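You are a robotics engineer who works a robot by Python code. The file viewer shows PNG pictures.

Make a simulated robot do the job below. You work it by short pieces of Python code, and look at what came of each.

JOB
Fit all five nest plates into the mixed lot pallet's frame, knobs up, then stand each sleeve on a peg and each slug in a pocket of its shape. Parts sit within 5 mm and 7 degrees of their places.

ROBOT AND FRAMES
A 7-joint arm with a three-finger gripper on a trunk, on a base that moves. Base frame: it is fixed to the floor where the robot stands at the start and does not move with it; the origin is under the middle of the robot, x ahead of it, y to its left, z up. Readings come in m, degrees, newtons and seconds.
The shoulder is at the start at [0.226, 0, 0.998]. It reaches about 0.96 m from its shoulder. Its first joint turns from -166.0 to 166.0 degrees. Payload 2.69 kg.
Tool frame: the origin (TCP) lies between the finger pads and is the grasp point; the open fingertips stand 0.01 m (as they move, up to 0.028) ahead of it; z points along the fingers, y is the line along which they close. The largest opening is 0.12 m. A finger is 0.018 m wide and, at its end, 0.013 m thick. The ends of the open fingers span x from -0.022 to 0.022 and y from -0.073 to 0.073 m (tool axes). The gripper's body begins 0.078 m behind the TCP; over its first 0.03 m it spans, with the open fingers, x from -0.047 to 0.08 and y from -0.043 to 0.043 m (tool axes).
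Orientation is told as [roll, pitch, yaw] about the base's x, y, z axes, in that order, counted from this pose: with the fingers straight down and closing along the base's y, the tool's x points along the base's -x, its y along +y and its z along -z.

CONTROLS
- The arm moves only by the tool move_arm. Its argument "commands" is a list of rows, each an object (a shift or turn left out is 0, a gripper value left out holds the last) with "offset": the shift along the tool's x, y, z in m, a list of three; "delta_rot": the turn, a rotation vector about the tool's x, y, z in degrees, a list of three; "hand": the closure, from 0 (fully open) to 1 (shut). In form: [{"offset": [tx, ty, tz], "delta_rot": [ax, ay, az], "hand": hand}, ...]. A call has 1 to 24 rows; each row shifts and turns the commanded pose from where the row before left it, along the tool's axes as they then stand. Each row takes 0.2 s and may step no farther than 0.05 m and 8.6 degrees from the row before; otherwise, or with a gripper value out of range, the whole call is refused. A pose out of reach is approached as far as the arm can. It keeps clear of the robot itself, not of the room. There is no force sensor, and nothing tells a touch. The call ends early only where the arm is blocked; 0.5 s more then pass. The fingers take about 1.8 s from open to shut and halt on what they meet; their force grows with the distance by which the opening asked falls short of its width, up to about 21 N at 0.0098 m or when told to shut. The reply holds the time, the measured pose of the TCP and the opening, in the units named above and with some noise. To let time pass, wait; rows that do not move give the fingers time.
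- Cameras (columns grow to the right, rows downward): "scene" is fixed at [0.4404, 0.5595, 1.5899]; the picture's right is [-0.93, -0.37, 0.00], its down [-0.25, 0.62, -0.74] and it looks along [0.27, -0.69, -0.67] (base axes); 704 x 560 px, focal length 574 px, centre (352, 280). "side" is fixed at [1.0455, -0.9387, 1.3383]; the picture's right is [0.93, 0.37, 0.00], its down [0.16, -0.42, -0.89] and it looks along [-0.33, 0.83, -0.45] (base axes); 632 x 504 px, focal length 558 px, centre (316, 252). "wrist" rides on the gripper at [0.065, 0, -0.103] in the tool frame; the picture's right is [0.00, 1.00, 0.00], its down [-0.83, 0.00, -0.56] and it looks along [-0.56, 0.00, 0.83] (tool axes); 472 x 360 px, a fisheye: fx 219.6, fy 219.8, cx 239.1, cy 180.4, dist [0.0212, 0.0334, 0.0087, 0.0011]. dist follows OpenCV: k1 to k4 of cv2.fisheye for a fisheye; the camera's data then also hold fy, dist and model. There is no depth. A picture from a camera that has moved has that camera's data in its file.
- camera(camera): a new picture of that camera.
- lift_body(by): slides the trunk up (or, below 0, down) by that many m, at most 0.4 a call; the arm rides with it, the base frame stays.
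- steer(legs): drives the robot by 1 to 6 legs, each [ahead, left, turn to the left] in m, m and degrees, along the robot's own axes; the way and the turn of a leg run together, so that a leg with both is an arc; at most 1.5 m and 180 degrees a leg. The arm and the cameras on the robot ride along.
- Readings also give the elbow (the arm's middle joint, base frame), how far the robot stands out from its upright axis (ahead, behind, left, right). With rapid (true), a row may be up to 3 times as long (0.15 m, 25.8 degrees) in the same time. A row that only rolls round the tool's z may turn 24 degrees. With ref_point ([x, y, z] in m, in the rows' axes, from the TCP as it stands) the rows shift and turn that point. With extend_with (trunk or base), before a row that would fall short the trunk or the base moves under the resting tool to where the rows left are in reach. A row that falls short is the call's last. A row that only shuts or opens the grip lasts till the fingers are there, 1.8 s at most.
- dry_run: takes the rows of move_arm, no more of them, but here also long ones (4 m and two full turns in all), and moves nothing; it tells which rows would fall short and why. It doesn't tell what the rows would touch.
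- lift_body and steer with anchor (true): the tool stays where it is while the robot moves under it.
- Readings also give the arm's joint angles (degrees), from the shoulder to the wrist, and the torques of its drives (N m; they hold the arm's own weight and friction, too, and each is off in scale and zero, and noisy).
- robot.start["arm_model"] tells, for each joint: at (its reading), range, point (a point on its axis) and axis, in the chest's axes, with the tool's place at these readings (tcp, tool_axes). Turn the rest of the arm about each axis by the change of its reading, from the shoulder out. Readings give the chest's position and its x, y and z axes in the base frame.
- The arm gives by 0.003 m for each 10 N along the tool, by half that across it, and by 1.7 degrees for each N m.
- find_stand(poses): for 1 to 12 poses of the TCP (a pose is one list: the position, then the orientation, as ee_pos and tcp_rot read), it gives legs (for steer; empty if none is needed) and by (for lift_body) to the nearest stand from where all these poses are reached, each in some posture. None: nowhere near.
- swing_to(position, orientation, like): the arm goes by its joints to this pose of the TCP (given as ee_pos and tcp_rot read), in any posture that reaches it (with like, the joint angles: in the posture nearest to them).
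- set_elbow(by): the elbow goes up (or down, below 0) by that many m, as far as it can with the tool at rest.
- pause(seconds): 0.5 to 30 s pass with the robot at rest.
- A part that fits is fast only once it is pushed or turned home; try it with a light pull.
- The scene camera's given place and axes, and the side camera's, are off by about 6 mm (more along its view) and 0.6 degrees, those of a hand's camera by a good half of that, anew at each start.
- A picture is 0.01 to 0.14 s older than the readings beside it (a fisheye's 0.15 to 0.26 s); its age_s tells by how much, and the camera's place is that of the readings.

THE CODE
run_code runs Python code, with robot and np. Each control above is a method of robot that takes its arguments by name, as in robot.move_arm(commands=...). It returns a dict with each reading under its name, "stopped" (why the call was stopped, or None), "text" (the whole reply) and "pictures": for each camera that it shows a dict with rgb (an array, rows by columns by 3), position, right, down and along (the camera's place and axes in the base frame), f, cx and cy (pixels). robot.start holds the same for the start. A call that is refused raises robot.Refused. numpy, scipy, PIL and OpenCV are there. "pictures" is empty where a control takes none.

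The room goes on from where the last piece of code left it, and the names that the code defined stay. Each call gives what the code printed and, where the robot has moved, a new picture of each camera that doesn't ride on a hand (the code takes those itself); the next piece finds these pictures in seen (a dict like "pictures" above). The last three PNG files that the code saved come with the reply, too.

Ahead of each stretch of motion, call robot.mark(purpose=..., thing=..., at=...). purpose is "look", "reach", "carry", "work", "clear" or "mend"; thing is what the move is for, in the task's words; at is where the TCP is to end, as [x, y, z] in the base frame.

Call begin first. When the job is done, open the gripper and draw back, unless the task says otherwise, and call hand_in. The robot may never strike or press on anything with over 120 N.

Request:
begin()

```text
The code runs in /workdir/runs/start0.
clock: 0.0
ee_pos: [0.4444, -0.3728, 1.0742]
tcp_rot: [0.0, 0.0, 0.0]
grip_width: 0.12
joint angles: [112.5, 110.7, -59.8, 96.7, 116.6, -115.2, -4.1]
joint torques: [-0.29, 13.63, 6.42, -3.82, 0.03, 0.15, 0.2]
elbow: [0.1278, -0.3185, 1.1426]
trunk travel left (down, up): [-0.575, 0.038]
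robot x, y, heading: [-0.0008, -0.0005, 0.3]
stands out: [0.49, 0.306, 0.306, 0.453]
chest position: [0.1259, -0.0009, 0.9987]
chest axes: [[1.0, 0.0, 0.0], [0.0, 1.0, 0.0], [0.0, 0.0, 1.0]]
at 0 s; pictures: scene, side
```

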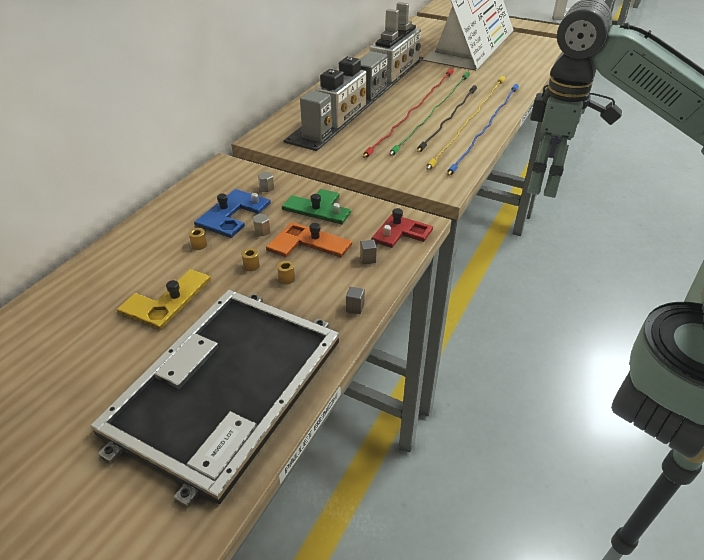

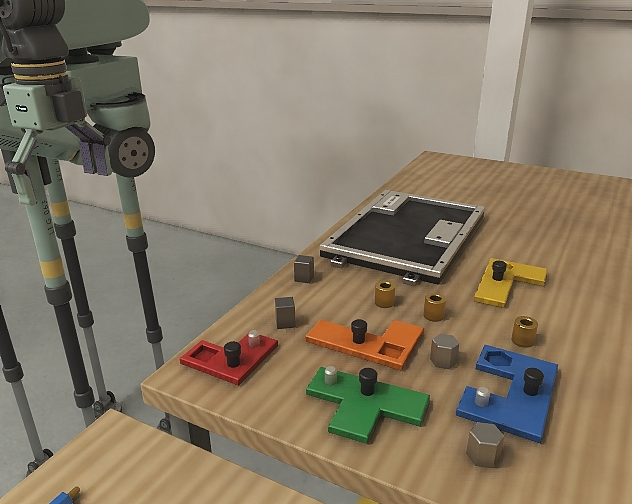

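```python
import numpy as np, cv2, pickle
from PIL import Image
S=robot.start
print(S.keys())
for k,v in S.items():
    if k not in('pictures',): print(k,v)
for c,p in S['pictures'].items():
    print(c,{k:v for k,v in p.items() if k!='rgb'})
    Image.fromarray(p['rgb']).save(f'{c}0.png')
def crop(rgb,box,s,name):
    x0,y0,x1,y1=box
    im=cv2.resize(rgb[y0:y1,x0:x1],None,fx=s,fy=s,interpolation=cv2.INTER_CUBIC)
    Image.fromarray(im).save(name)
crop(S['pictures']['scene']['rgb'],(100,160,450,340),4,'a.png')
crop(S['pictures']['scene']['rgb'],(80,270,360,520),4,'b.png')
crop(S['pictures']['side']['rgb'],(160,170,580,480),3,'c.png')
```

```text
dict_keys(['stopped', 'text', 'clock', 'ee_pos', 'tcp_rot', 'grip_width', 'joint angles', 'joint torques', 'elbow', 'trunk travel left (down, up)', 'robot x, y, heading', 'stands out', 'chest position', 'chest axes', 'pictures', 'arm_model'])
stopped None
text clock: 0.0
ee_pos: [0.4444, -0.3728, 1.0742]
tcp_rot: [0.0, 0.0, 0.0]
grip_width: 0.12
joint angles: [112.5, 110.7, -59.8, 96.7, 116.6, -115.2, -4.1]
joint torques: [-0.29, 13.63, 6.42, -3.82, 0.03, 0.15, 0.2]
elbow: [0.1278, -0.3185, 1.1426]
trunk travel left (down, up): [-0.575, 0.038]
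robot x, y, heading: [-0.0008, -0.0005, 0.3]
stands out: [0.49, 0.306, 0.306, 0.453]
chest position: [0.1259, -0.0009, 0.9987]
chest axes: [[1.0, 0.0, 0.0], [0.0, 1.0, 0.0], [0.0, 0.0, 1.0]]
clock 0.0
ee_pos [0.4444, -0.3728, 1.0742]
tcp_rot [0.0, 0.0, 0.0]
grip_width 0.12
joint angles [112.5, 110.7, -59.8, 96.7, 116.6, -115.2, -4.1]
joint torques [-0.29, 13.63, 6.42, -3.82, 0.03, 0.15, 0.2]
elbow [0.1278, -0.3185, 1.1426]
trunk travel left (down, up) [-0.575, 0.038]
robot x, y, heading [-0.0008, -0.0005, 0.3]
stands out [0.49, 0.306, 0.306, 0.453]
chest position [0.1259, -0.0009, 0.9987]
chest axes [[1.0, 0.0, 0.0], [0.0, 1.0, 0.0], [0.0, 0.0, 1.0]]
arm_model {'at': [112.53, 110.68, -59.8, 96.72, 116.62, -115.16, -4.13], 'range': [[-164.0, 164.0], [-66.0, 124.0], [-147.0, 147.0], [2.0, 147.0], [-164.0, 164.0], [-115.0, 115.0], [-172.0, 172.0]], 'point': [[0.1, 0.0, 0.1], [0.1, 0.0, 0.0], [0.0613, -0.0933, 0.0381], [0.0015, -0.317, 0.1437], [0.0965, -0.3554, 0.2071], [0.3174, -0.3713, 0.3114], [0.3174, -0.3713, 0.2414]], 'axis': [[0.0, 0.0, -1.0], [-0.9237, 0.3832, 0.0], [-0.3585, -0.8642, 0.3531], [-0.3477, 0.4746, 0.8086], [0.9023, -0.0648, 0.4261], [-0.0718, -0.9974, 0.0004], [0.001, -0.0004, -1.0]], 'slides': [False, False, False, False, False, False, False], 'tcp': [0.3176, -0.3714, 0.076], 'tool_axes': [[-1.0, -0.0002, -0.001], [-0.0002, 1.0, -0.0004], [0.001, -0.0004, -1.0]]}
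scene {'position': array([0.4404, 0.5595, 1.5899]), 'right': array([-0.9299, -0.3677,  0.    ]), 'down': array([-0.2461,  0.6225, -0.7429]), 'along': array([ 0.2732, -0.6909, -0.6694]), 'f': 574.3, 'cx': 352.0, 'cy': 280.0, 'age_s': 0.02}
wrist {'position': array([ 0.3782, -0.3727,  1.1774]), 'right': array([-0.0044,  1.    , -0.0017]), 'down': array([0.8299, 0.0046, 0.5579]), 'along': array([ 0.5579,  0.001 , -0.8299]), 'f': 219.6, 'cx': 239.1, 'cy': 180.4, 'fy': 219.8, 'dist': array([0.0212, 0.0334, 0.0087, 0.0011]), 'model': 'fisheye', 'age_s': 0.223}
side {'position': array([ 1.0455, -0.9387,  1.3383]), 'right': array([0.9305, 0.3663, 0.    ]), 'down': array([ 0.1641, -0.4169, -0.894 ]), 'along': array([-0.3275,  0.8319, -0.448 ]), 'f': 558.1, 'cx': 316.0, 'cy': 252.0, 'age_s': 0.019}
at 0 s; pictures: a.png, b.png, c.png
```

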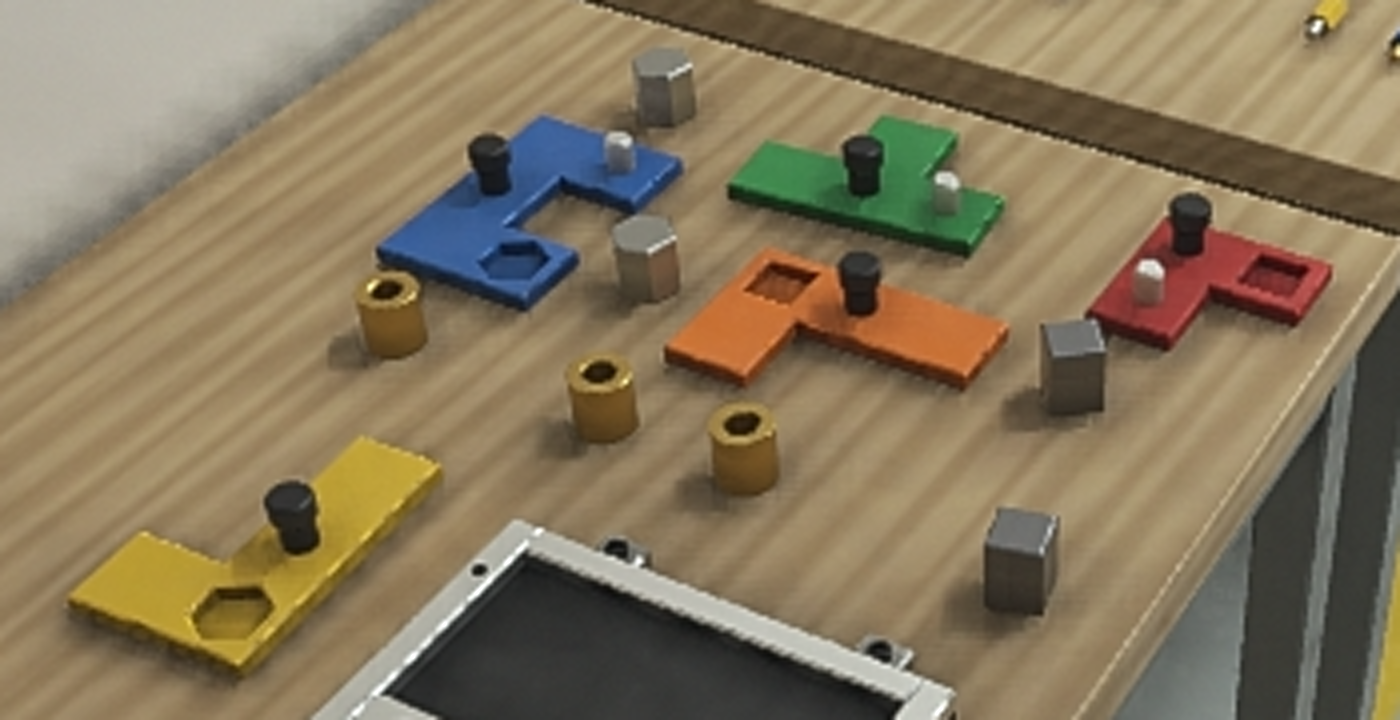

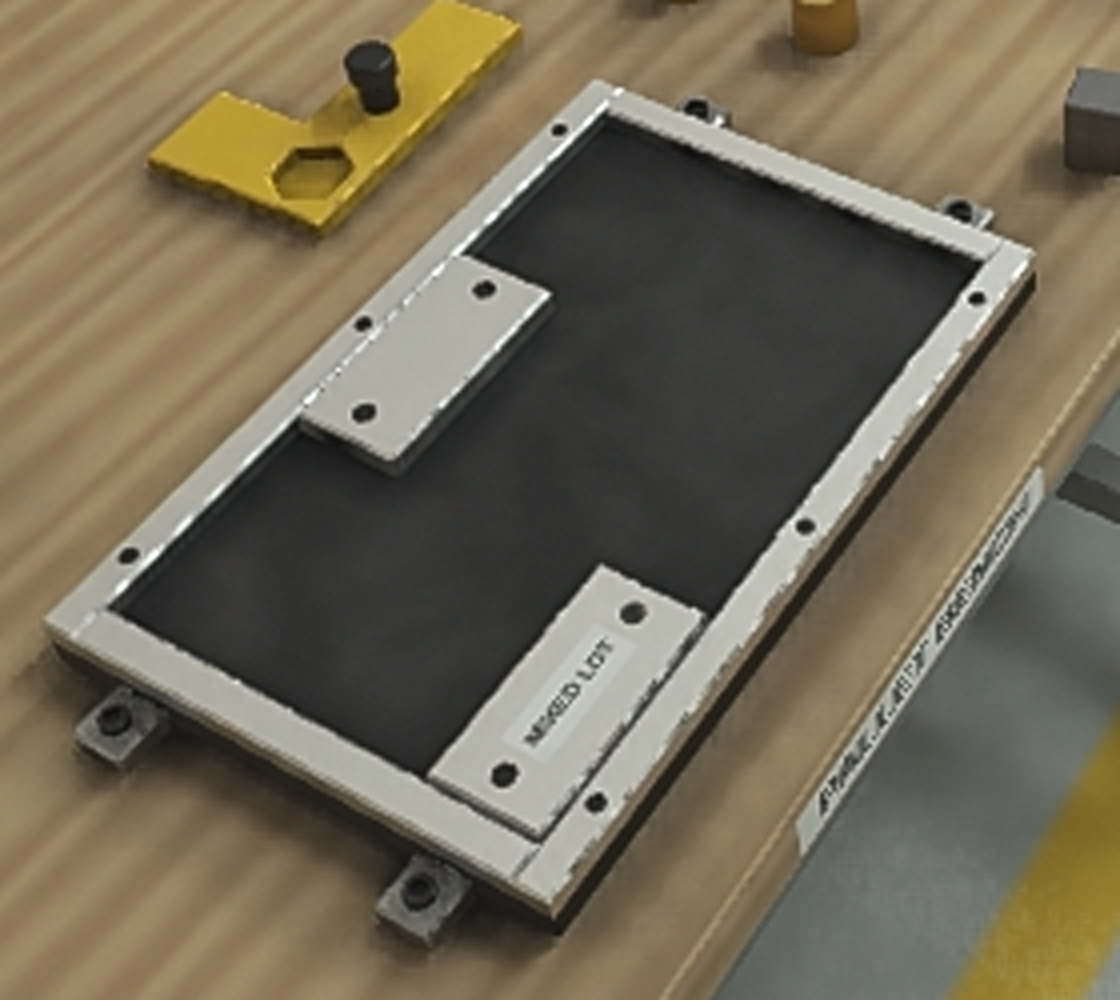

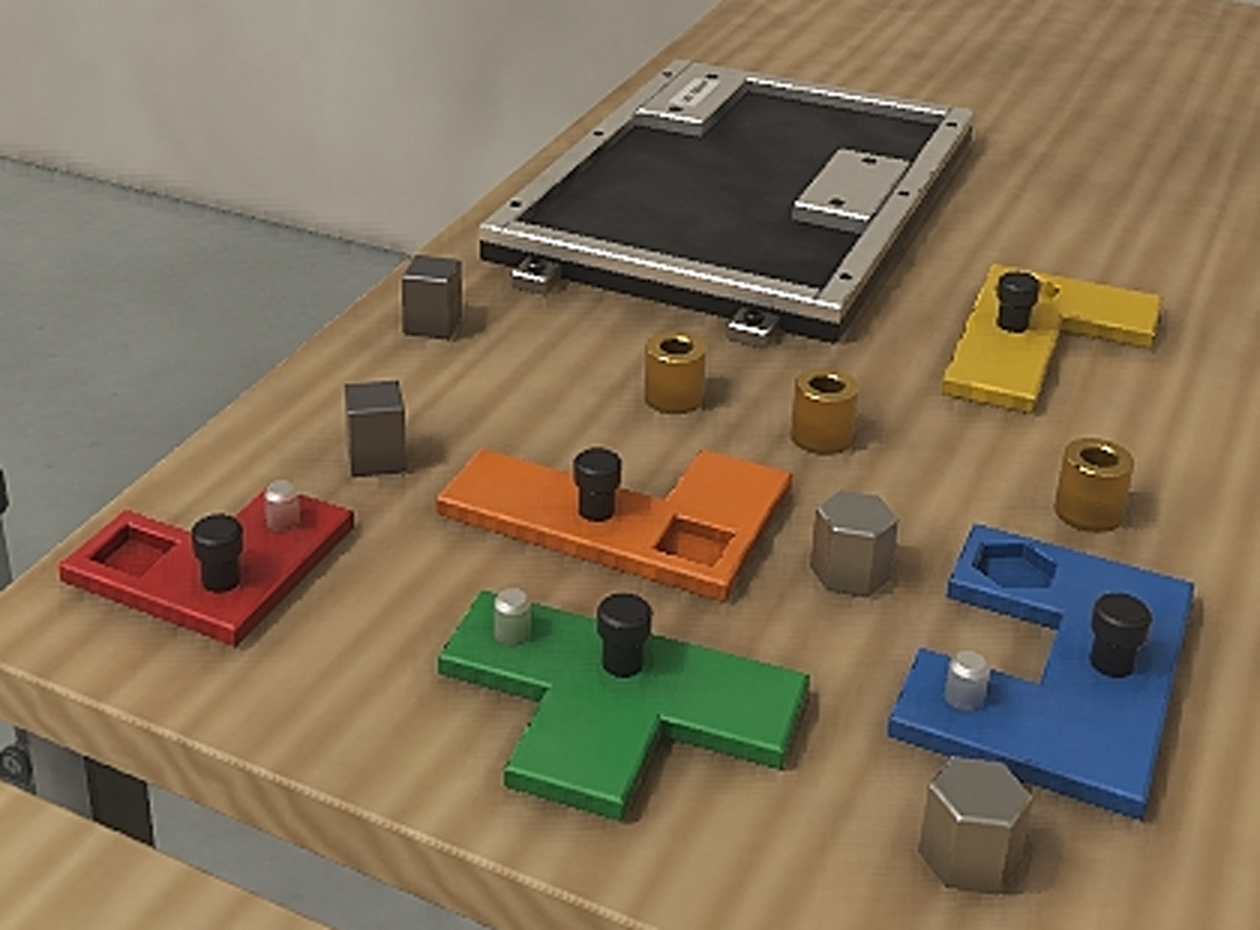

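```python
def getpic(c):
    r=robot.camera(camera=c); return r['pictures'][c], r
def avgpic(c,n=6):
    ps=[getpic(c)[0] for i in range(n)]
    p=dict(ps[-1]); p['rgb']=np.mean([q['rgb'].astype(float) for q in ps],0).round().astype(np.uint8)
    for k in('position','right','down','along'): p[k]=np.mean([q[k] for q in ps],0)
    return p
P0={c:avgpic(c,6) for c in('scene','side','wrist')}
def ray(p,uv):
    uv=np.asarray(uv,float)
    if p.get('model')=='fisheye':
        K=np.array([[p['f'],0,p['cx']],[0,p['fy'],p['cy']],[0,0,1.]])
        n=cv2.fisheye.undistortPoints(uv.reshape(-1,1,2),K,np.array(p['dist'])).reshape(uv.shape)
    else: n=(uv-[p['cx'],p['cy']])/p['f']
    d=n[...,0:1]*p['right']+n[...,1:2]*p['down']+p['along']
    return d/np.linalg.norm(d,axis=-1,keepdims=True)
def proj(p,X):
    X=np.asarray(X,float); d=X-p['position']
    x=d@p['right'];y=d@p['down'];z=d@p['along']
    if p.get('model')=='fisheye':
        r=np.hypot(x,y)+1e-12; th=np.arctan2(r,z); k=p['dist']
        td=th*(1+k[0]*th**2+k[1]*th**4+k[2]*th**6+k[3]*th**8)
        return np.stack([p['cx']+p['f']*td*x/r,p['cy']+p['fy']*td*y/r],-1)
    return np.stack([p['cx']+p['f']*x/z,p['cy']+p['f']*y/z],-1)
def onz(p,uv,z):
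    d=ray(p,uv); t=(z-p['position'][2])/d[...,2:3]; return p['position']+t*d
def tri(obs):
    A=np.zeros((3,3));b=np.zeros(3)
    for p,uv in obs:
        d=ray(p,uv);M=np.eye(3)-np.outer(d,d);A+=M;b+=M@p['position']
    X=np.linalg.solve(A,b)
    return X,[np.round(proj(p,X)-uv,1) for p,uv in obs]
A=lambda x,y:((x+.5)/4-.5+100,(y+.5)/4-.5+160)
B=lambda x,y:((x+.5)/4-.5+80,(y+.5)/4-.5+270)
C=lambda x,y:((x+.5)/3-.5+160,(y+.5)/3-.5+170)
pairs={'knob_y':(A(291,495),C(1017,283)),'knob_b':(A(489,146),C(1121,608)),'knob_g':(A(863,148),C(624,608)),'knob_o':(A(860,264),C(597,461)),'knob_r':(A(1190,206),C(217,528)),
'sl1':(A(388,289),C(1098,456)),'sl2':(A(600,372),C(826,384)),'sl3':(A(743,423),C(675,345)),
'hex1':(A(663,64),C(980,790)),'hex2':(A(645,233),C(856,513)),'sq1':(A(1073,336),C(374,395)),'sq2':(A(1025,526),C(433,270)),
'fr1':(B(598,80),C(842,306)),'fr2':(B(1034,252),C(481,228)),'fr3':(B(553,905),C(676,61)),'fr4':(B(46,620),C(972,109)),
'o1':(A(665,348),C(792,476)),'o2':(A(1007,326),C(438,496)),'o3':(A(770,249),C(724,584)),'g1':(A(728,184),C(809,677)),'g2':(A(1003,198),C(440,654)),'r1':(A(1331,264),C(61,563)),'y1':(A(68,599),C(1160,294)),'y2':(A(365,436),C(1034,397))}
for k,(a,b) in pairs.items():
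    X,e=tri([(P0['scene'],a),(P0['side'],b)]);print(k,X.round(4),e)
crop(P0['wrist']['rgb'],(0,0,472,360),2,'a.png')
```

```text
knob_y [ 1.0261 -0.0351  0.8899] [array([-0.5, -0.2]), array([-0.6,  0.2])]
knob_b [ 1.0938 -0.3165  0.8868] [array([-0.6, -0.3]), array([-1.1,  0.3])]
knob_g [ 0.901  -0.3905  0.886 ] [array([0.4, 0. ]), array([ 0.8, -0.1])]
knob_o [ 0.8578 -0.2917  0.8877] [array([0.5, 0.1]), array([ 0.8, -0.1])]
knob_r [ 0.7163 -0.4047  0.8869] [array([ 1.3, -0.2]), array([2.1, 0.2])]
sl1 [ 1.0788 -0.1917  0.8816] [array([-0.8, -0.4]), array([-1.1,  0.4])]
sl2 [ 0.944  -0.172   0.8819] [array([-0.1, -0. ]), array([-0.2,  0. ])]
sl3 [ 0.8608 -0.1623  0.8829] [array([0.3, 0. ]), array([ 0.3, -0.1])]
hex1 [ 1.0508 -0.4362  0.8792] [array([-0.3, -0.1]), array([-0.8,  0.1])]
hex2 [ 0.9784 -0.2815  0.8821] [array([-0.2, -0.1]), array([-0.3,  0. ])]
sq1 [ 0.7351 -0.2766  0.8881] [array([ 1.1, -0.1]), array([1.4, 0. ])]
sq2 [ 0.7088 -0.1393  0.8888] [array([ 0.3, -0. ]), array([ 0.3, -0. ])]
fr1 [ 0.9334 -0.0717  0.8748] [array([-1. , -0.3]), array([-1.1,  0.3])]
fr2 [ 0.7044 -0.0478  0.8738] [array([ 0.8, -0. ]), array([ 0.7, -0. ])]
fr3 [0.74   0.281  0.8775] [array([-0.6, -0.1]), array([-0.3,  0.1])]
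fr4 [0.9686 0.255  0.8794] [array([-1.4, -0.5]), array([-0.9,  0.4])]
o1 [ 0.9397 -0.2261  0.8577] [array([-0., -0.]), array([-0., -0.])]
o2 [ 0.7825 -0.3072  0.8581] [array([ 0.9, -0. ]), array([ 1.3, -0. ])]
o3 [ 0.9281 -0.323   0.8571] [array([-0.2, -0. ]), array([-0.3,  0. ])]
g1 [ 0.9768 -0.3703  0.8563] [array([-0., -0.]), array([-0.1, -0. ])]
g2 [ 0.8273 -0.414   0.8569] [array([ 0.8, -0. ]), array([ 1.3, -0. ])]
r1 [ 0.6413 -0.4216  0.8582] [array([ 1.3, -0.4]), array([2.1, 0.4])]
y1 [1.1046 0.0358 0.8618] [array([-1.5, -0.7]), array([-1.5,  0.7])]
y2 [ 1.0444 -0.1099  0.86  ] [array([-1.2, -0.5]), array([-1.6,  0.5])]
at 0 s; pictures: a.png
```

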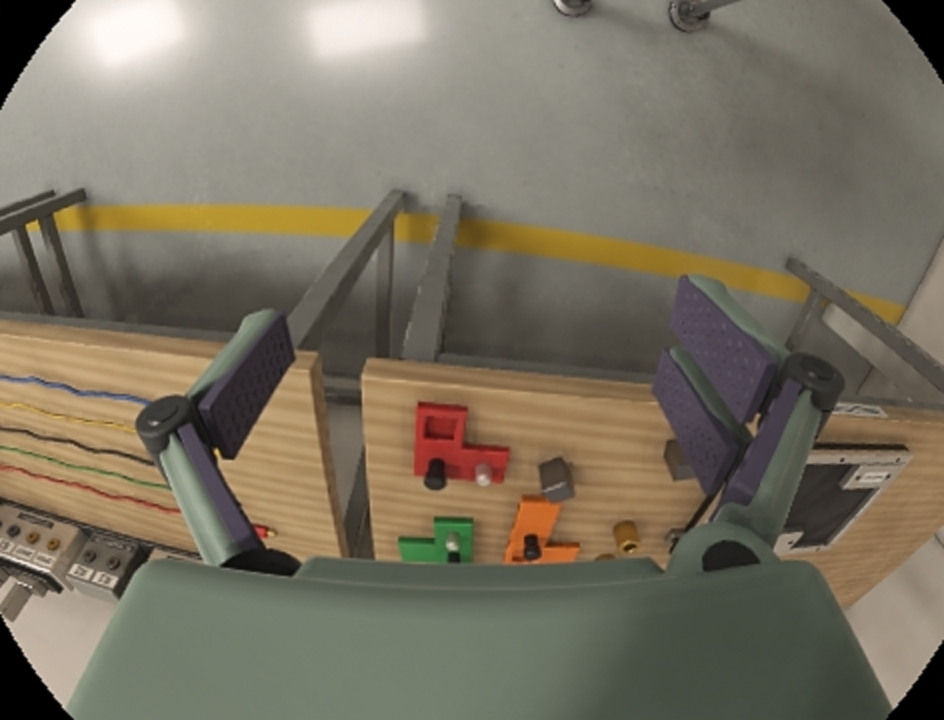

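```python
def topview(p,z,xr,yr,res=0.0005,interp=cv2.INTER_CUBIC):
    # image: up=+x, left=+y
    xs=np.arange(xr[1],xr[0],-res); ys=np.arange(yr[1],yr[0],-res)
    X,Y=np.meshgrid(xs,ys,indexing='ij')
    uv=proj(p,np.stack([X,Y,np.full_like(X,z)],-1)).astype(np.float32)
    return cv2.remap(p['rgb'],uv[...,0],uv[...,1],interp)
def grid(im,xr,yr,res,step=0.05):
    im=im.copy()
    for x in np.arange(np.ceil(xr[0]/step)*step,xr[1],step):
        r=int(round((xr[1]-x)/res)); cv2.line(im,(0,r),(12,r),(255,255,255),1); cv2.putText(im,f'{x:.2f}',(14,r+4),0,0.4,(255,255,255),1)
    for y in np.arange(np.ceil(yr[0]/step)*step,yr[1],step):
        c=int(round((yr[1]-y)/res)); cv2.line(im,(c,0),(c,12),(255,255,255),1); cv2.putText(im,f'{y:.2f}',(c-15,24),0,0.4,(255,255,255),1)
    return im
xr=(0.6,1.2);yr=(-0.5,0.35)
Image.fromarray(grid(topview(P0['scene'],0.858,xr,yr,0.0006),xr,yr,0.0006)).save('a.png')
Image.fromarray(grid(topview(P0['side'],0.858,xr,yr,0.0006),xr,yr,0.0006)).save('b.png')
xr=(0.66,1.02);yr=(-0.11,0.32)
Image.fromarray(grid(topview(P0['scene'],0.876,xr,yr,0.0004),xr,yr,0.0004)).save('c.png')
```

```text
at 0 s; pictures: a.png, b.png, c.png
```

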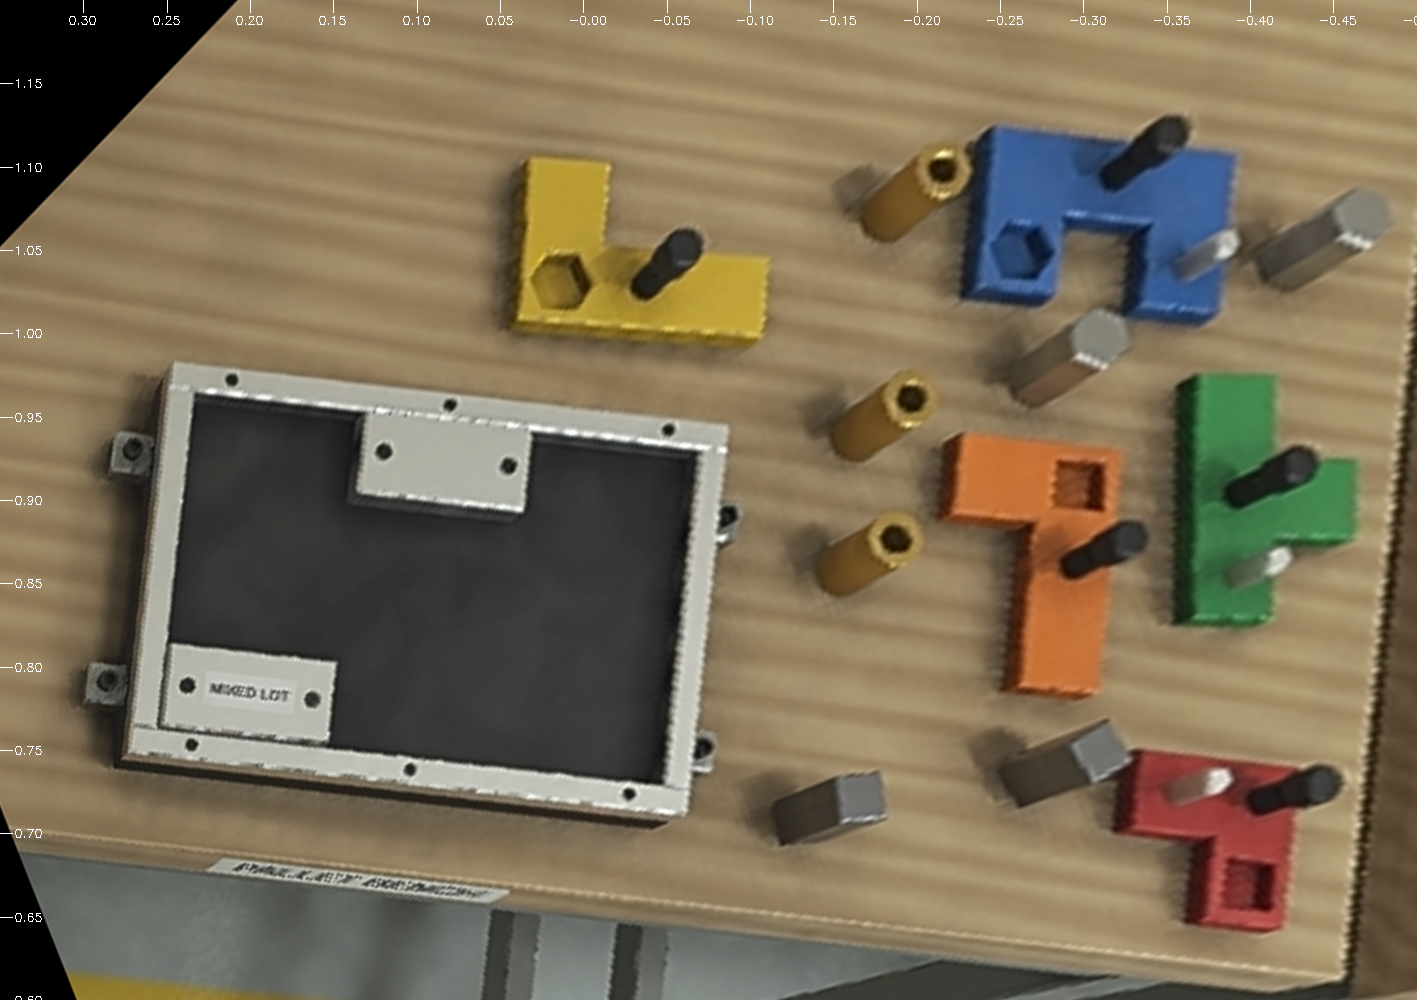

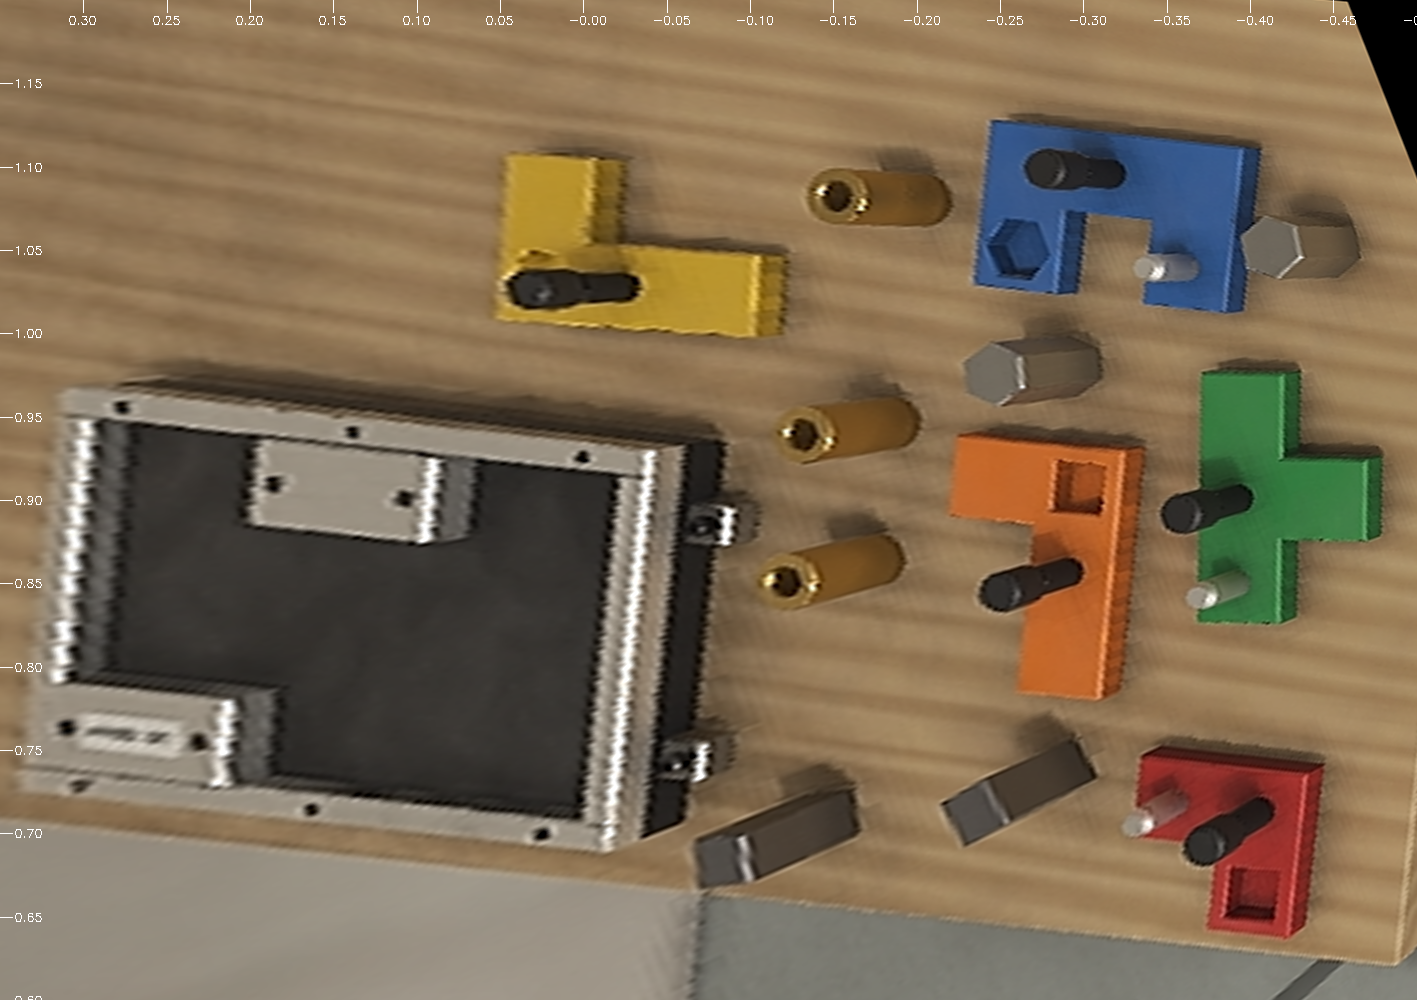

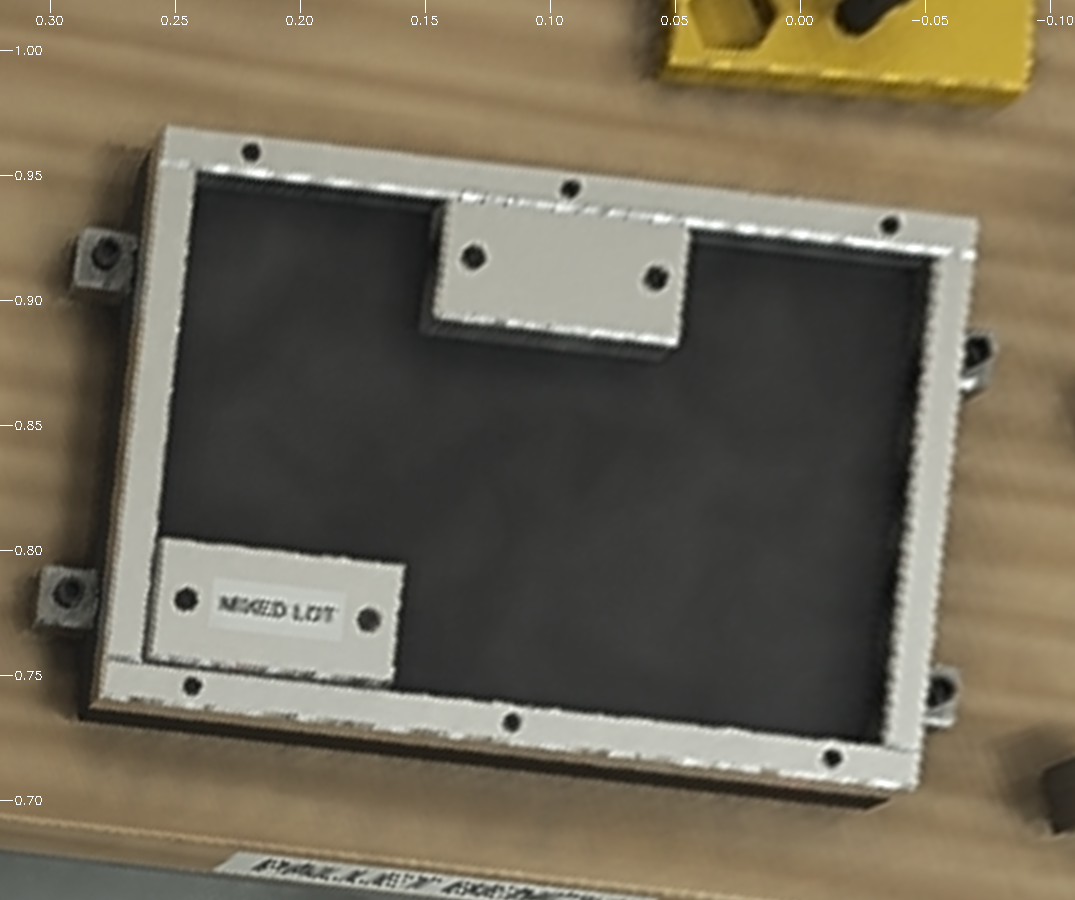

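```python
pieces={'y':[(0,0),(1,0),(1,1),(1,2)],'o':[(0,0),(0,1),(1,1),(2,1)],'g':[(0,0),(1,0),(2,0),(1,1)],'b':[(0,0),(0,1),(0,2),(1,0),(1,2)],'r':[(0,0),(0,1),(1,1)]}
knob={'y':(1,1),'o':(1,1),'g':(1,0),'b':(0,1),'r':(0,1)}
free={(r,c) for r in range(4) for c in range(6)}-{(0,2),(0,3),(3,0),(3,1)}
def rot(cells,k):
    for i in range(k): cells=[(-c,r) for r,c in cells]   # CCW in picture
    return cells
rel={n:[(r-knob[n][0],c-knob[n][1]) for r,c in pieces[n]] for n in pieces}
sols=[]
def solve(left,names,cur):
    if not names: sols.append(dict(cur));return
    n=names[0]
    for k in range(4):
        rc=rot(rel[n],k)
        for (R,Cc) in left:
            cs={(R+r,Cc+c) for r,c in rc}
            if cs<=left: solve(left-cs,names[1:],cur+[(n,(k,R,Cc,cs))])
solve(free,list('bgyor'),[])
for s in sols:
    g=[['X']*6 for _ in range(4)]
    for n,(k,R,Cc,cs) in s.items():
        for r,c in cs:g[r][c]=n
        g[R][Cc]=n.upper()
    print('\n'.join(' '.join(x) for x in g),{n:v[:3] for n,v in s.items()});print()
```

```text
b b X X R r
B o o g r y
b b O G g Y
X X o g y y {'b': (1, 1, 0), 'g': (0, 2, 3), 'y': (1, 2, 5), 'o': (0, 2, 2), 'r': (1, 0, 4)}
at 0 s; pictures: none, as the robot has not moved
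```

```python
import time
poses=[[1.094,-0.317,0.89,0,0,-45],[1.05,-0.436,0.89,0,0,0],[1.079,-0.19,0.89,0,0,0],[1.026,-0.035,0.89,0,0,-45],[0.716,-0.405,0.89,0,0,-45],[0.709,-0.139,0.89,0,0,0],[0.88,0.225,0.89,0,0,45],[0.93,0.17,0.95,0,0,0],[0.75,-0.02,0.89,0,0,0],[0.76,0.08,0.95,0,0,0],[1.094,-0.317,0.98,0,0,-45],[0.709,-0.139,0.97,0,0,0]]
r=robot.find_stand(poses=poses);print(r)
crop(P0['side']['rgb'],(0,0,240,480),2.2 and 2,'a.png')
crop(P0['scene']['rgb'],(480,0,704,560),2,'b.png')
```

```text
{'stopped': None, 'text': 'legs: [[0.3, -0.15, 0.0]]\nby: -0.1', 'legs': [[0.3, -0.15, 0.0]], 'by': -0.1, 'pictures': {}}
at 0 s; pictures: scene, side, a.png, b.png
```

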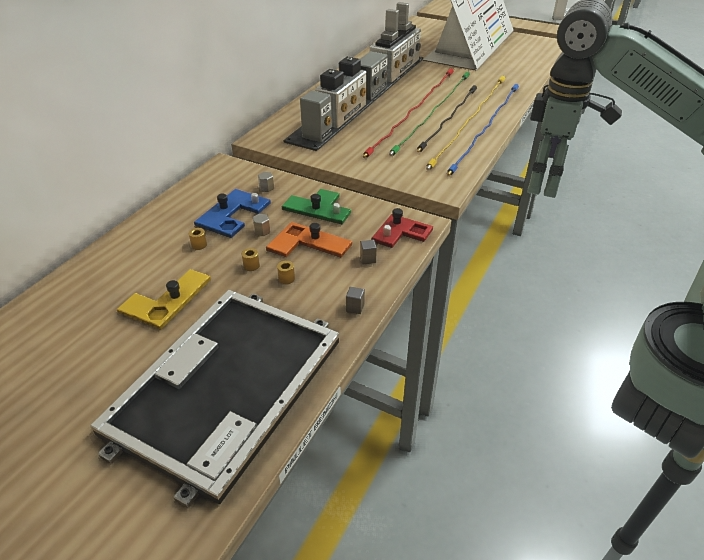

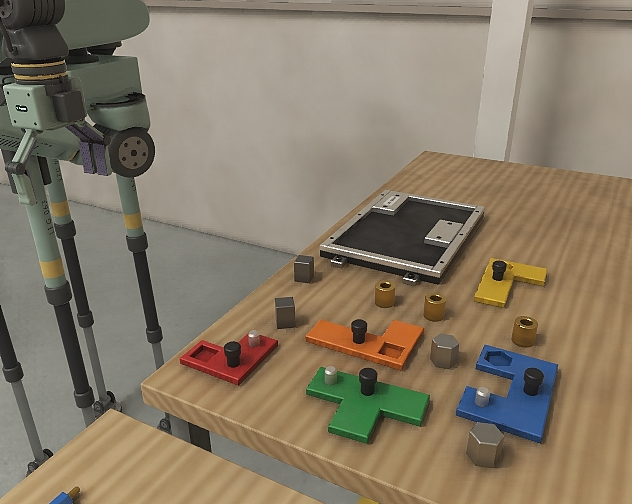

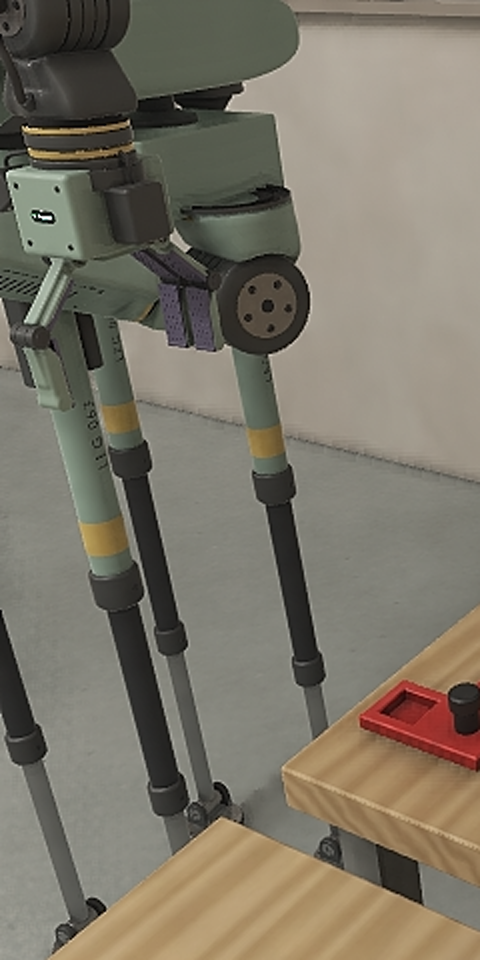

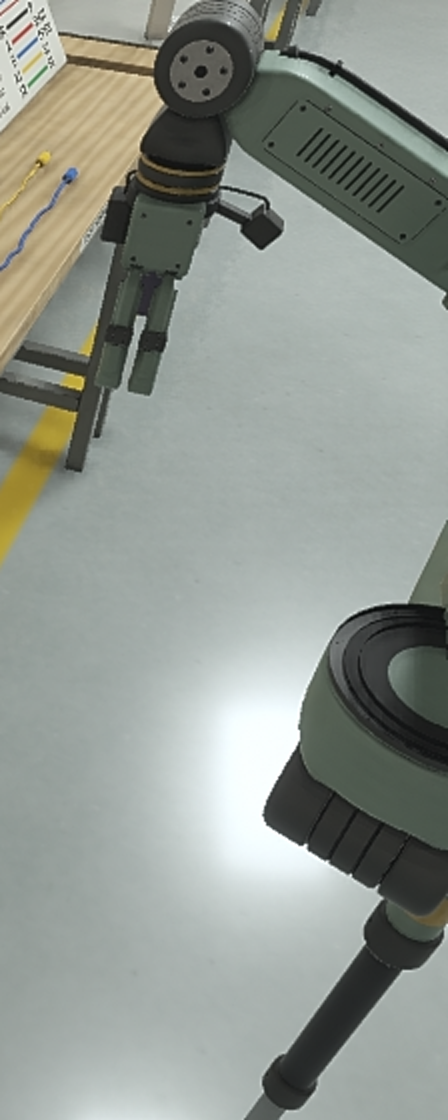

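```python
from scipy.spatial.transform import Rotation as Rot, Slerp
R0=np.diag([-1.,1,-1])
def Rof(rpy): return Rot.from_euler('xyz',rpy,degrees=True).as_matrix()@R0
def rpyof(R): return Rot.from_matrix(R@R0.T).as_euler('xyz',degrees=True)
def Ryaw(y): return Rof([0,0,y])
def mkrows(p,R,way):
    rows=[]
    for w in way:
        q,Q=np.array(w[0],float),w[1]
        row={'offset':[float(v) for v in R.T@(q-p)],'delta_rot':[float(v) for v in Rot.from_matrix(R.T@Q).as_rotvec(degrees=True)]}
        if len(w)>2 and w[2] is not None: row['hand']=float(w[2])
        rows.append(row);p,R=q,Q
    return rows
for sh in [(0.25,-0.15),(0.27,-0.13),(0.23,-0.15)]:
    ps=[[p[0]-sh[0],p[1]-sh[1]]+p[2:] for p in poses]
    print(sh,robot.find_stand(poses=ps)['text'])
sh=np.array([0.25,-0.15,0])
seq=[(0.716,-0.405,0.89,-51),(0.716,-0.405,0.96,-51),(0.91,0.02,0.96,39),(0.91,0.02,0.9,39),(0.901,-0.39,0.96,-6),(0.901,-0.39,0.89,-6),(0.82,0.08,0.96,-6),(1.094,-0.317,0.96,-51),(1.094,-0.317,0.89,-51),(0.88,0.225,0.96,39),(0.88,0.225,0.9,39),(0.709,-0.139,0.96,0),(0.709,-0.139,0.885,0)]
rows=mkrows(np.array(S['ee_pos']),Rof(S['tcp_rot']),[(np.array(s[:3])-sh,Ryaw(s[3])) for s in seq])
print(robot.dry_run(commands=rows)['text'])
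```

```text
(0.25, -0.15) legs: [[0.075, 0.0, 0.0]]
by: -0.1
(0.27, -0.13) legs: [[0.075, -0.075, 0.0]]
by: -0.1
(0.23, -0.15) legs: [[0.15, -0.15, 0.0], [0.0, 0.0, 15.0]]
by: -0.1
would fall short: row 13 (row 13: joint 4 at its end (1 is at the shoulder); short by 0.024 m and 0.0 degrees; the last pose is in reach with the trunk moved by -0.05 m; with extend_with the robot looks for a place from which the rows are in reach)
at 0 s; pictures: scene, side
```

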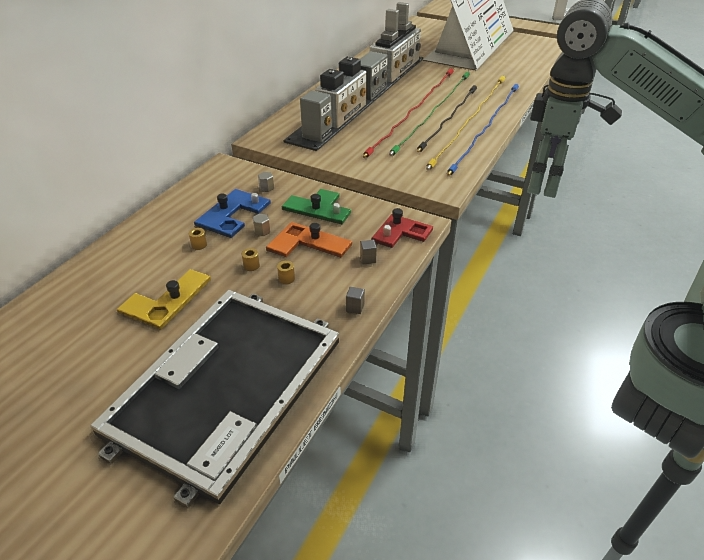

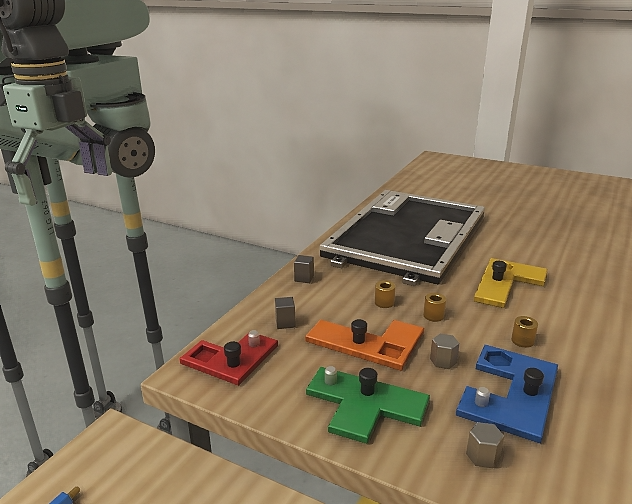

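```python
AM=S['arm_model']
def fk(q,full=False):
    T=np.eye(4);pts=[]
    for i in range(7):
        a=np.array(AM['axis'][i]);a=a/np.linalg.norm(a);p=np.array(AM['point'][i])
        pts.append(T[:3,:3]@p+T[:3,3])
        R=Rot.from_rotvec(a*np.radians(q[i]-AM['at'][i])).as_matrix()
        M=np.eye(4);M[:3,:3]=R;M[:3,3]=p-R@p;T=T@M
    P=T[:3,:3]@np.array(AM['tcp'])+T[:3,3];R=T[:3,:3]@np.array(AM['tool_axes']).T
    return (P,R,pts) if full else (P,R)
for q4 in(2,20,40,60,100,130,140,147):
    q=list(AM['at']);q[3]=q4;P,R,pts=fk(q,True);print(q4,np.linalg.norm(pts[5]-pts[1]).round(3))
T={'bk':(1.094,-0.317),'hex1':(1.051,-0.436),'sl1':(1.079,-0.19),'rk':(0.716,-0.405),'sq2':(0.709,-0.139),'sq1':(0.735,-0.277),'B':(0.875,0.225),'bpeg':(0.92,0.17),'yhex':(0.745,-0.015)}
for bx,by,dz in[(0.25,-0.15,-0.1),(0.25,-0.15,-0.07),(0.26,-0.2,-0.08),(0.25,-0.1,-0.08),(0.28,-0.15,-0.1)]:
    sp=np.array([0.226+bx,by,0.998+dz])
    print((bx,by,dz),{k:[round(float(np.linalg.norm(np.array([*v,z+0.235])-sp)),3) for z in(0.885,0.97)] for k,v in T.items()})
```

```text
2 0.721
20 0.721
40 0.701
60 0.659
100 0.517
130 0.368
140 0.313
147 0.272
(0.25, -0.15, -0.1) {'bk': [0.678, 0.71], 'hex1': [0.679, 0.712], 'sl1': [0.644, 0.678], 'rk': [0.415, 0.466], 'sq2': [0.322, 0.386], 'sq1': [0.364, 0.421], 'B': [0.591, 0.628], 'bpeg': [0.591, 0.628], 'yhex': [0.374, 0.43]}
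(0.25, -0.15, -0.07) {'bk': [0.668, 0.698], 'hex1': [0.67, 0.699], 'sl1': [0.634, 0.665], 'rk': [0.399, 0.446], 'sq2': [0.302, 0.362], 'sq1': [0.347, 0.4], 'B': [0.58, 0.614], 'bpeg': [0.58, 0.613], 'yhex': [0.357, 0.409]}
(0.26, -0.2, -0.08) {'bk': [0.651, 0.682], 'hex1': [0.645, 0.676], 'sl1': [0.627, 0.659], 'rk': [0.368, 0.421], 'sq2': [0.307, 0.369], 'sq1': [0.33, 0.388], 'B': [0.611, 0.644], 'bpeg': [0.605, 0.638], 'yhex': [0.377, 0.429]}
(0.25, -0.1, -0.08) {'bk': [0.685, 0.715], 'hex1': [0.696, 0.725], 'sl1': [0.642, 0.674], 'rk': [0.438, 0.483], 'sq2': [0.311, 0.372], 'sq1': [0.373, 0.425], 'B': [0.553, 0.589], 'bpeg': [0.558, 0.594], 'yhex': [0.347, 0.402]}
(0.28, -0.15, -0.1) {'bk': [0.65, 0.684], 'hex1': [0.654, 0.688], 'sl1': [0.616, 0.651], 'rk': [0.398, 0.451], 'sq2': [0.301, 0.368], 'sq1': [0.343, 0.404], 'B': [0.571, 0.609], 'bpeg': [0.568, 0.607], 'yhex': [0.353, 0.412]}
at 0 s; pictures: none, as the robot has not moved
```

```python
for uv in[(408,450),(428,414),(518,235)]: print('leg',onz(P0['scene'],uv,0.0).round(3))
for uv in[(449,218),(459,208)]: print('corner',onz(P0['scene'],uv,0.85).round(3))
seq2=[(1.051,-0.436,0.96,0),(1.051,-0.436,0.885,0),(1.051,-0.436,0.96,0),(0.745,-0.015,0.96,0),(0.745,-0.015,0.89,0),(0.709,-0.139,0.96,0),(0.709,-0.139,0.88,0),(0.709,-0.139,0.96,0),(0.91,-0.03,0.96,84),(0.91,-0.03,0.9,84),(1.079,-0.19,0.96,0),(1.079,-0.19,0.885,0),(0.92,0.17,0.96,0),(0.92,0.17,0.9,0)]
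for sh in[(0.25,-0.19,-0.07),(0.25,-0.17,-0.06),(0.26,-0.17,-0.08),(0.24,-0.18,-0.05)]:
  for sq in(seq,seq2):
    rows=mkrows(np.array(S['ee_pos']),Rof(S['tcp_rot']),[(np.array(s[:3])-np.array(sh),Ryaw(s[3])) for s in sq])
    print(sh,robot.dry_run(commands=rows)['text'])
```

```text
leg [ 0.636 -0.41   0.   ]
leg [ 0.615 -0.562  0.   ]
leg [ 0.502 -1.641  0.   ]
corner [ 0.62 -0.47  0.85]
corner [ 0.608 -0.516  0.85 ]
(0.25, -0.19, -0.07) every row is in reach
(0.25, -0.19, -0.07) every row is in reach
(0.25, -0.17, -0.06) every row is in reach
(0.25, -0.17, -0.06) every row is in reach
(0.26, -0.17, -0.08) every row is in reach
(0.26, -0.17, -0.08) every row is in reach
(0.24, -0.18, -0.05) every row is in reach
(0.24, -0.18, -0.05) every row is in reach
at 0 s; pictures: scene, side
```

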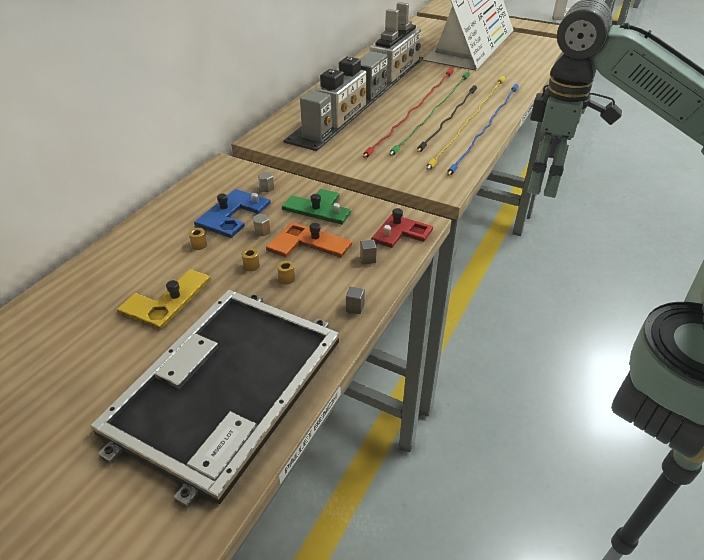

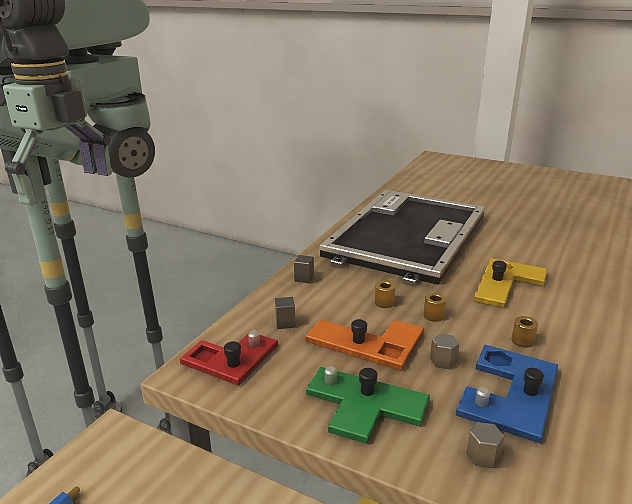

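```python
def snap(n=6,cams=('wrist',)):
    out={};ee=[];rr=[]
    for c in cams:
        ps=[]
        for i in range(n):
            p,r=getpic(c);ps.append(p);ee.append(r['ee_pos']);rr.append(Rof(r['tcp_rot']))
        p=dict(ps[-1]);p['rgb']=np.mean([q['rgb'].astype(float) for q in ps],0).round().astype(np.uint8)
        for k in('position','right','down','along'): p[k]=np.mean([q[k] for q in ps],0)
        p['possd']=np.std([q['position'] for q in ps],0)
        out[c]=p
    out['p']=np.mean(ee,0);out['R']=Rot.from_matrix(np.array(rr)).mean().as_matrix();out['psd']=np.std(ee,0);out['w']=r['grip_width'];out['q']=r['joint angles'];out['r']={k:v for k,v in r.items() if k!='pictures'}
    return out
SN={}
SN['s0']=snap(8,('wrist','scene','side'))
print(SN['s0']['p'],SN['s0']['psd'],rpyof(SN['s0']['R']),SN['s0']['wrist']['possd'])
robot.mark(purpose='reach',thing='red nest plate',at=[0.694,-0.543,1.014])
r=robot.steer(legs=[[0.25,-0.17,0]]);print(r['text'])
SN['s1']=snap(8,('wrist','scene','side'))
r=robot.lift_body(by=-0.06);print(r['text'])
SN['s2']=snap(8,('wrist','scene','side'))
crop(SN['s1']['wrist']['rgb'],(0,0,472,360),2,'a.png');crop(SN['s2']['wrist']['rgb'],(0,0,472,360),2,'b.png')
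```

```text
Traceback (most recent call last):
  File "code9", line 15, in <module>
    SN['s0']=snap(8,('wrist','scene','side'))
             ~~~~^^^^^^^^^^^^^^^^^^^^^^^^^^^^
  File "code9", line 7, in snap
    p,r=getpic(c);ps.append(p);ee.append(r['ee_pos']);rr.append(Rof(r['tcp_rot']))
                                         ~^^^^^^^^^^
KeyError: 'ee_pos'
at 0 s; pictures: none, as the robot has not moved
```

```python
p,r=getpic('wrist');print({k:v for k,v in r.items() if k!='pictures'})
for i in range(5):
    p,r=getpic('wrist');print(p['position'],p['right'],p['down'],p['along'])
print([m for m in dir(robot) if not m.startswith('_')])
```

```text
{'stopped': None, 'text': 'taken', 'taken': ''}
[ 0.3782 -0.3727  1.1774] [-0.0044  1.     -0.0017] [0.8299 0.0046 0.5579] [ 0.5579  0.001  -0.8299]
[ 0.3782 -0.3727  1.1774] [-0.0044  1.     -0.0017] [0.8299 0.0046 0.5579] [ 0.5579  0.001  -0.8299]
[ 0.3782 -0.3727  1.1774] [-0.0044  1.     -0.0017] [0.8299 0.0046 0.5579] [ 0.5579  0.001  -0.8299]
[ 0.3782 -0.3727  1.1774] [-0.0044  1.     -0.0017] [0.8299 0.0046 0.5579] [ 0.5579  0.001  -0.8299]
[ 0.3782 -0.3727  1.1774] [-0.0044  1.     -0.0017] [0.8299 0.0046 0.5579] [ 0.5579  0.001  -0.8299]
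['Refused', 'start']
at 0 s; pictures: none, as the robot has not moved
```

```python
LAST={k:v for k,v in S.items() if k not in('pictures','arm_model')}
def keep(r):
    global LAST
    LAST={k:v for k,v in r.items() if k!='pictures'}
    return r
def snap(n=6,cams=('wrist','scene','side')):
    out={c:avgpic(c,n) for c in cams}
    out['p']=np.array(LAST['ee_pos']);out['R']=Rof(LAST['tcp_rot']);out['w']=LAST['grip_width'];out['r']=dict(LAST)
    return out
SN={}
SN['s0']=snap(8)
robot.mark(purpose='reach',thing='red nest plate',at=[0.694,-0.543,1.014])
r=keep(robot.steer(legs=[[0.25,-0.17,0]]));print(r['text'])
SN['s1']=snap(8)
r=keep(robot.lift_body(by=-0.06));print(r['text'])
SN['s2']=snap(8)
for k in('s1','s2'): print({a:SN[k]['wrist'][a] for a in('position','right','down','along')})
crop(SN['s1']['wrist']['rgb'],(0,0,472,360),2,'a.png');crop(SN['s2']['wrist']['rgb'],(0,0,472,360),2,'b.png')
```

```text
clock: 2.3
ee_pos: [0.6956, -0.5444, 1.0745]
tcp_rot: [0.0, -0.1, -0.3]
grip_width: 0.12
joint angles: [112.5, 110.7, -59.8, 96.7, 116.6, -115.2, -4.1]
joint torques: [-0.06, 13.2, 6.37, -3.95, -0.06, 0.17, 0.04]
elbow: [0.3795, -0.4861, 1.1425]
trunk travel left (down, up): [-0.575, 0.038]
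robot x, y, heading: [0.2559, -0.1641, -0.6]
stands out: [0.491, 0.306, 0.306, 0.453]
chest position: [0.3801, -0.1694, 0.9978]
chest axes: [[1.0, -0.0069, -0.0001], [0.0069, 1.0, 0.0002], [0.0001, -0.0002, 1.0]]
clock: 3.6
ee_pos: [0.6962, -0.5434, 1.0146]
tcp_rot: [0.0, -0.2, -0.3]
grip_width: 0.12
joint angles: [112.5, 110.7, -59.7, 96.6, 116.6, -115.3, -4.1]
joint torques: [0.11, 13.74, 6.05, -3.35, -0.19, 0.24, 0.21]
elbow: [0.3803, -0.4874, 1.0835]
trunk travel left (down, up): [-0.515, 0.098]
robot x, y, heading: [0.2563, -0.1644, -0.6]
stands out: [0.491, 0.306, 0.306, 0.453]
chest position: [0.3799, -0.1697, 0.9382]
chest axes: [[1.0, -0.0069, 0.0001], [0.0069, 1.0, 0.0], [-0.0001, 0.0, 1.0]]
{'position': array([ 0.6306, -0.5418,  1.176 ]), 'right': array([ 0.002 ,  1.    , -0.0014]), 'down': array([ 0.8301, -0.0009,  0.5576]), 'along': array([ 0.5576, -0.0023, -0.8301])}
{'position': array([ 0.6314, -0.5435,  1.1162]), 'right': array([0.003 , 1.    , 0.0012]), 'down': array([ 0.8316, -0.0033,  0.5554]), 'along': array([ 5.554e-01, -7.000e-04, -8.316e-01])}
at 4 s; pictures: scene, side, a.png, b.png
```

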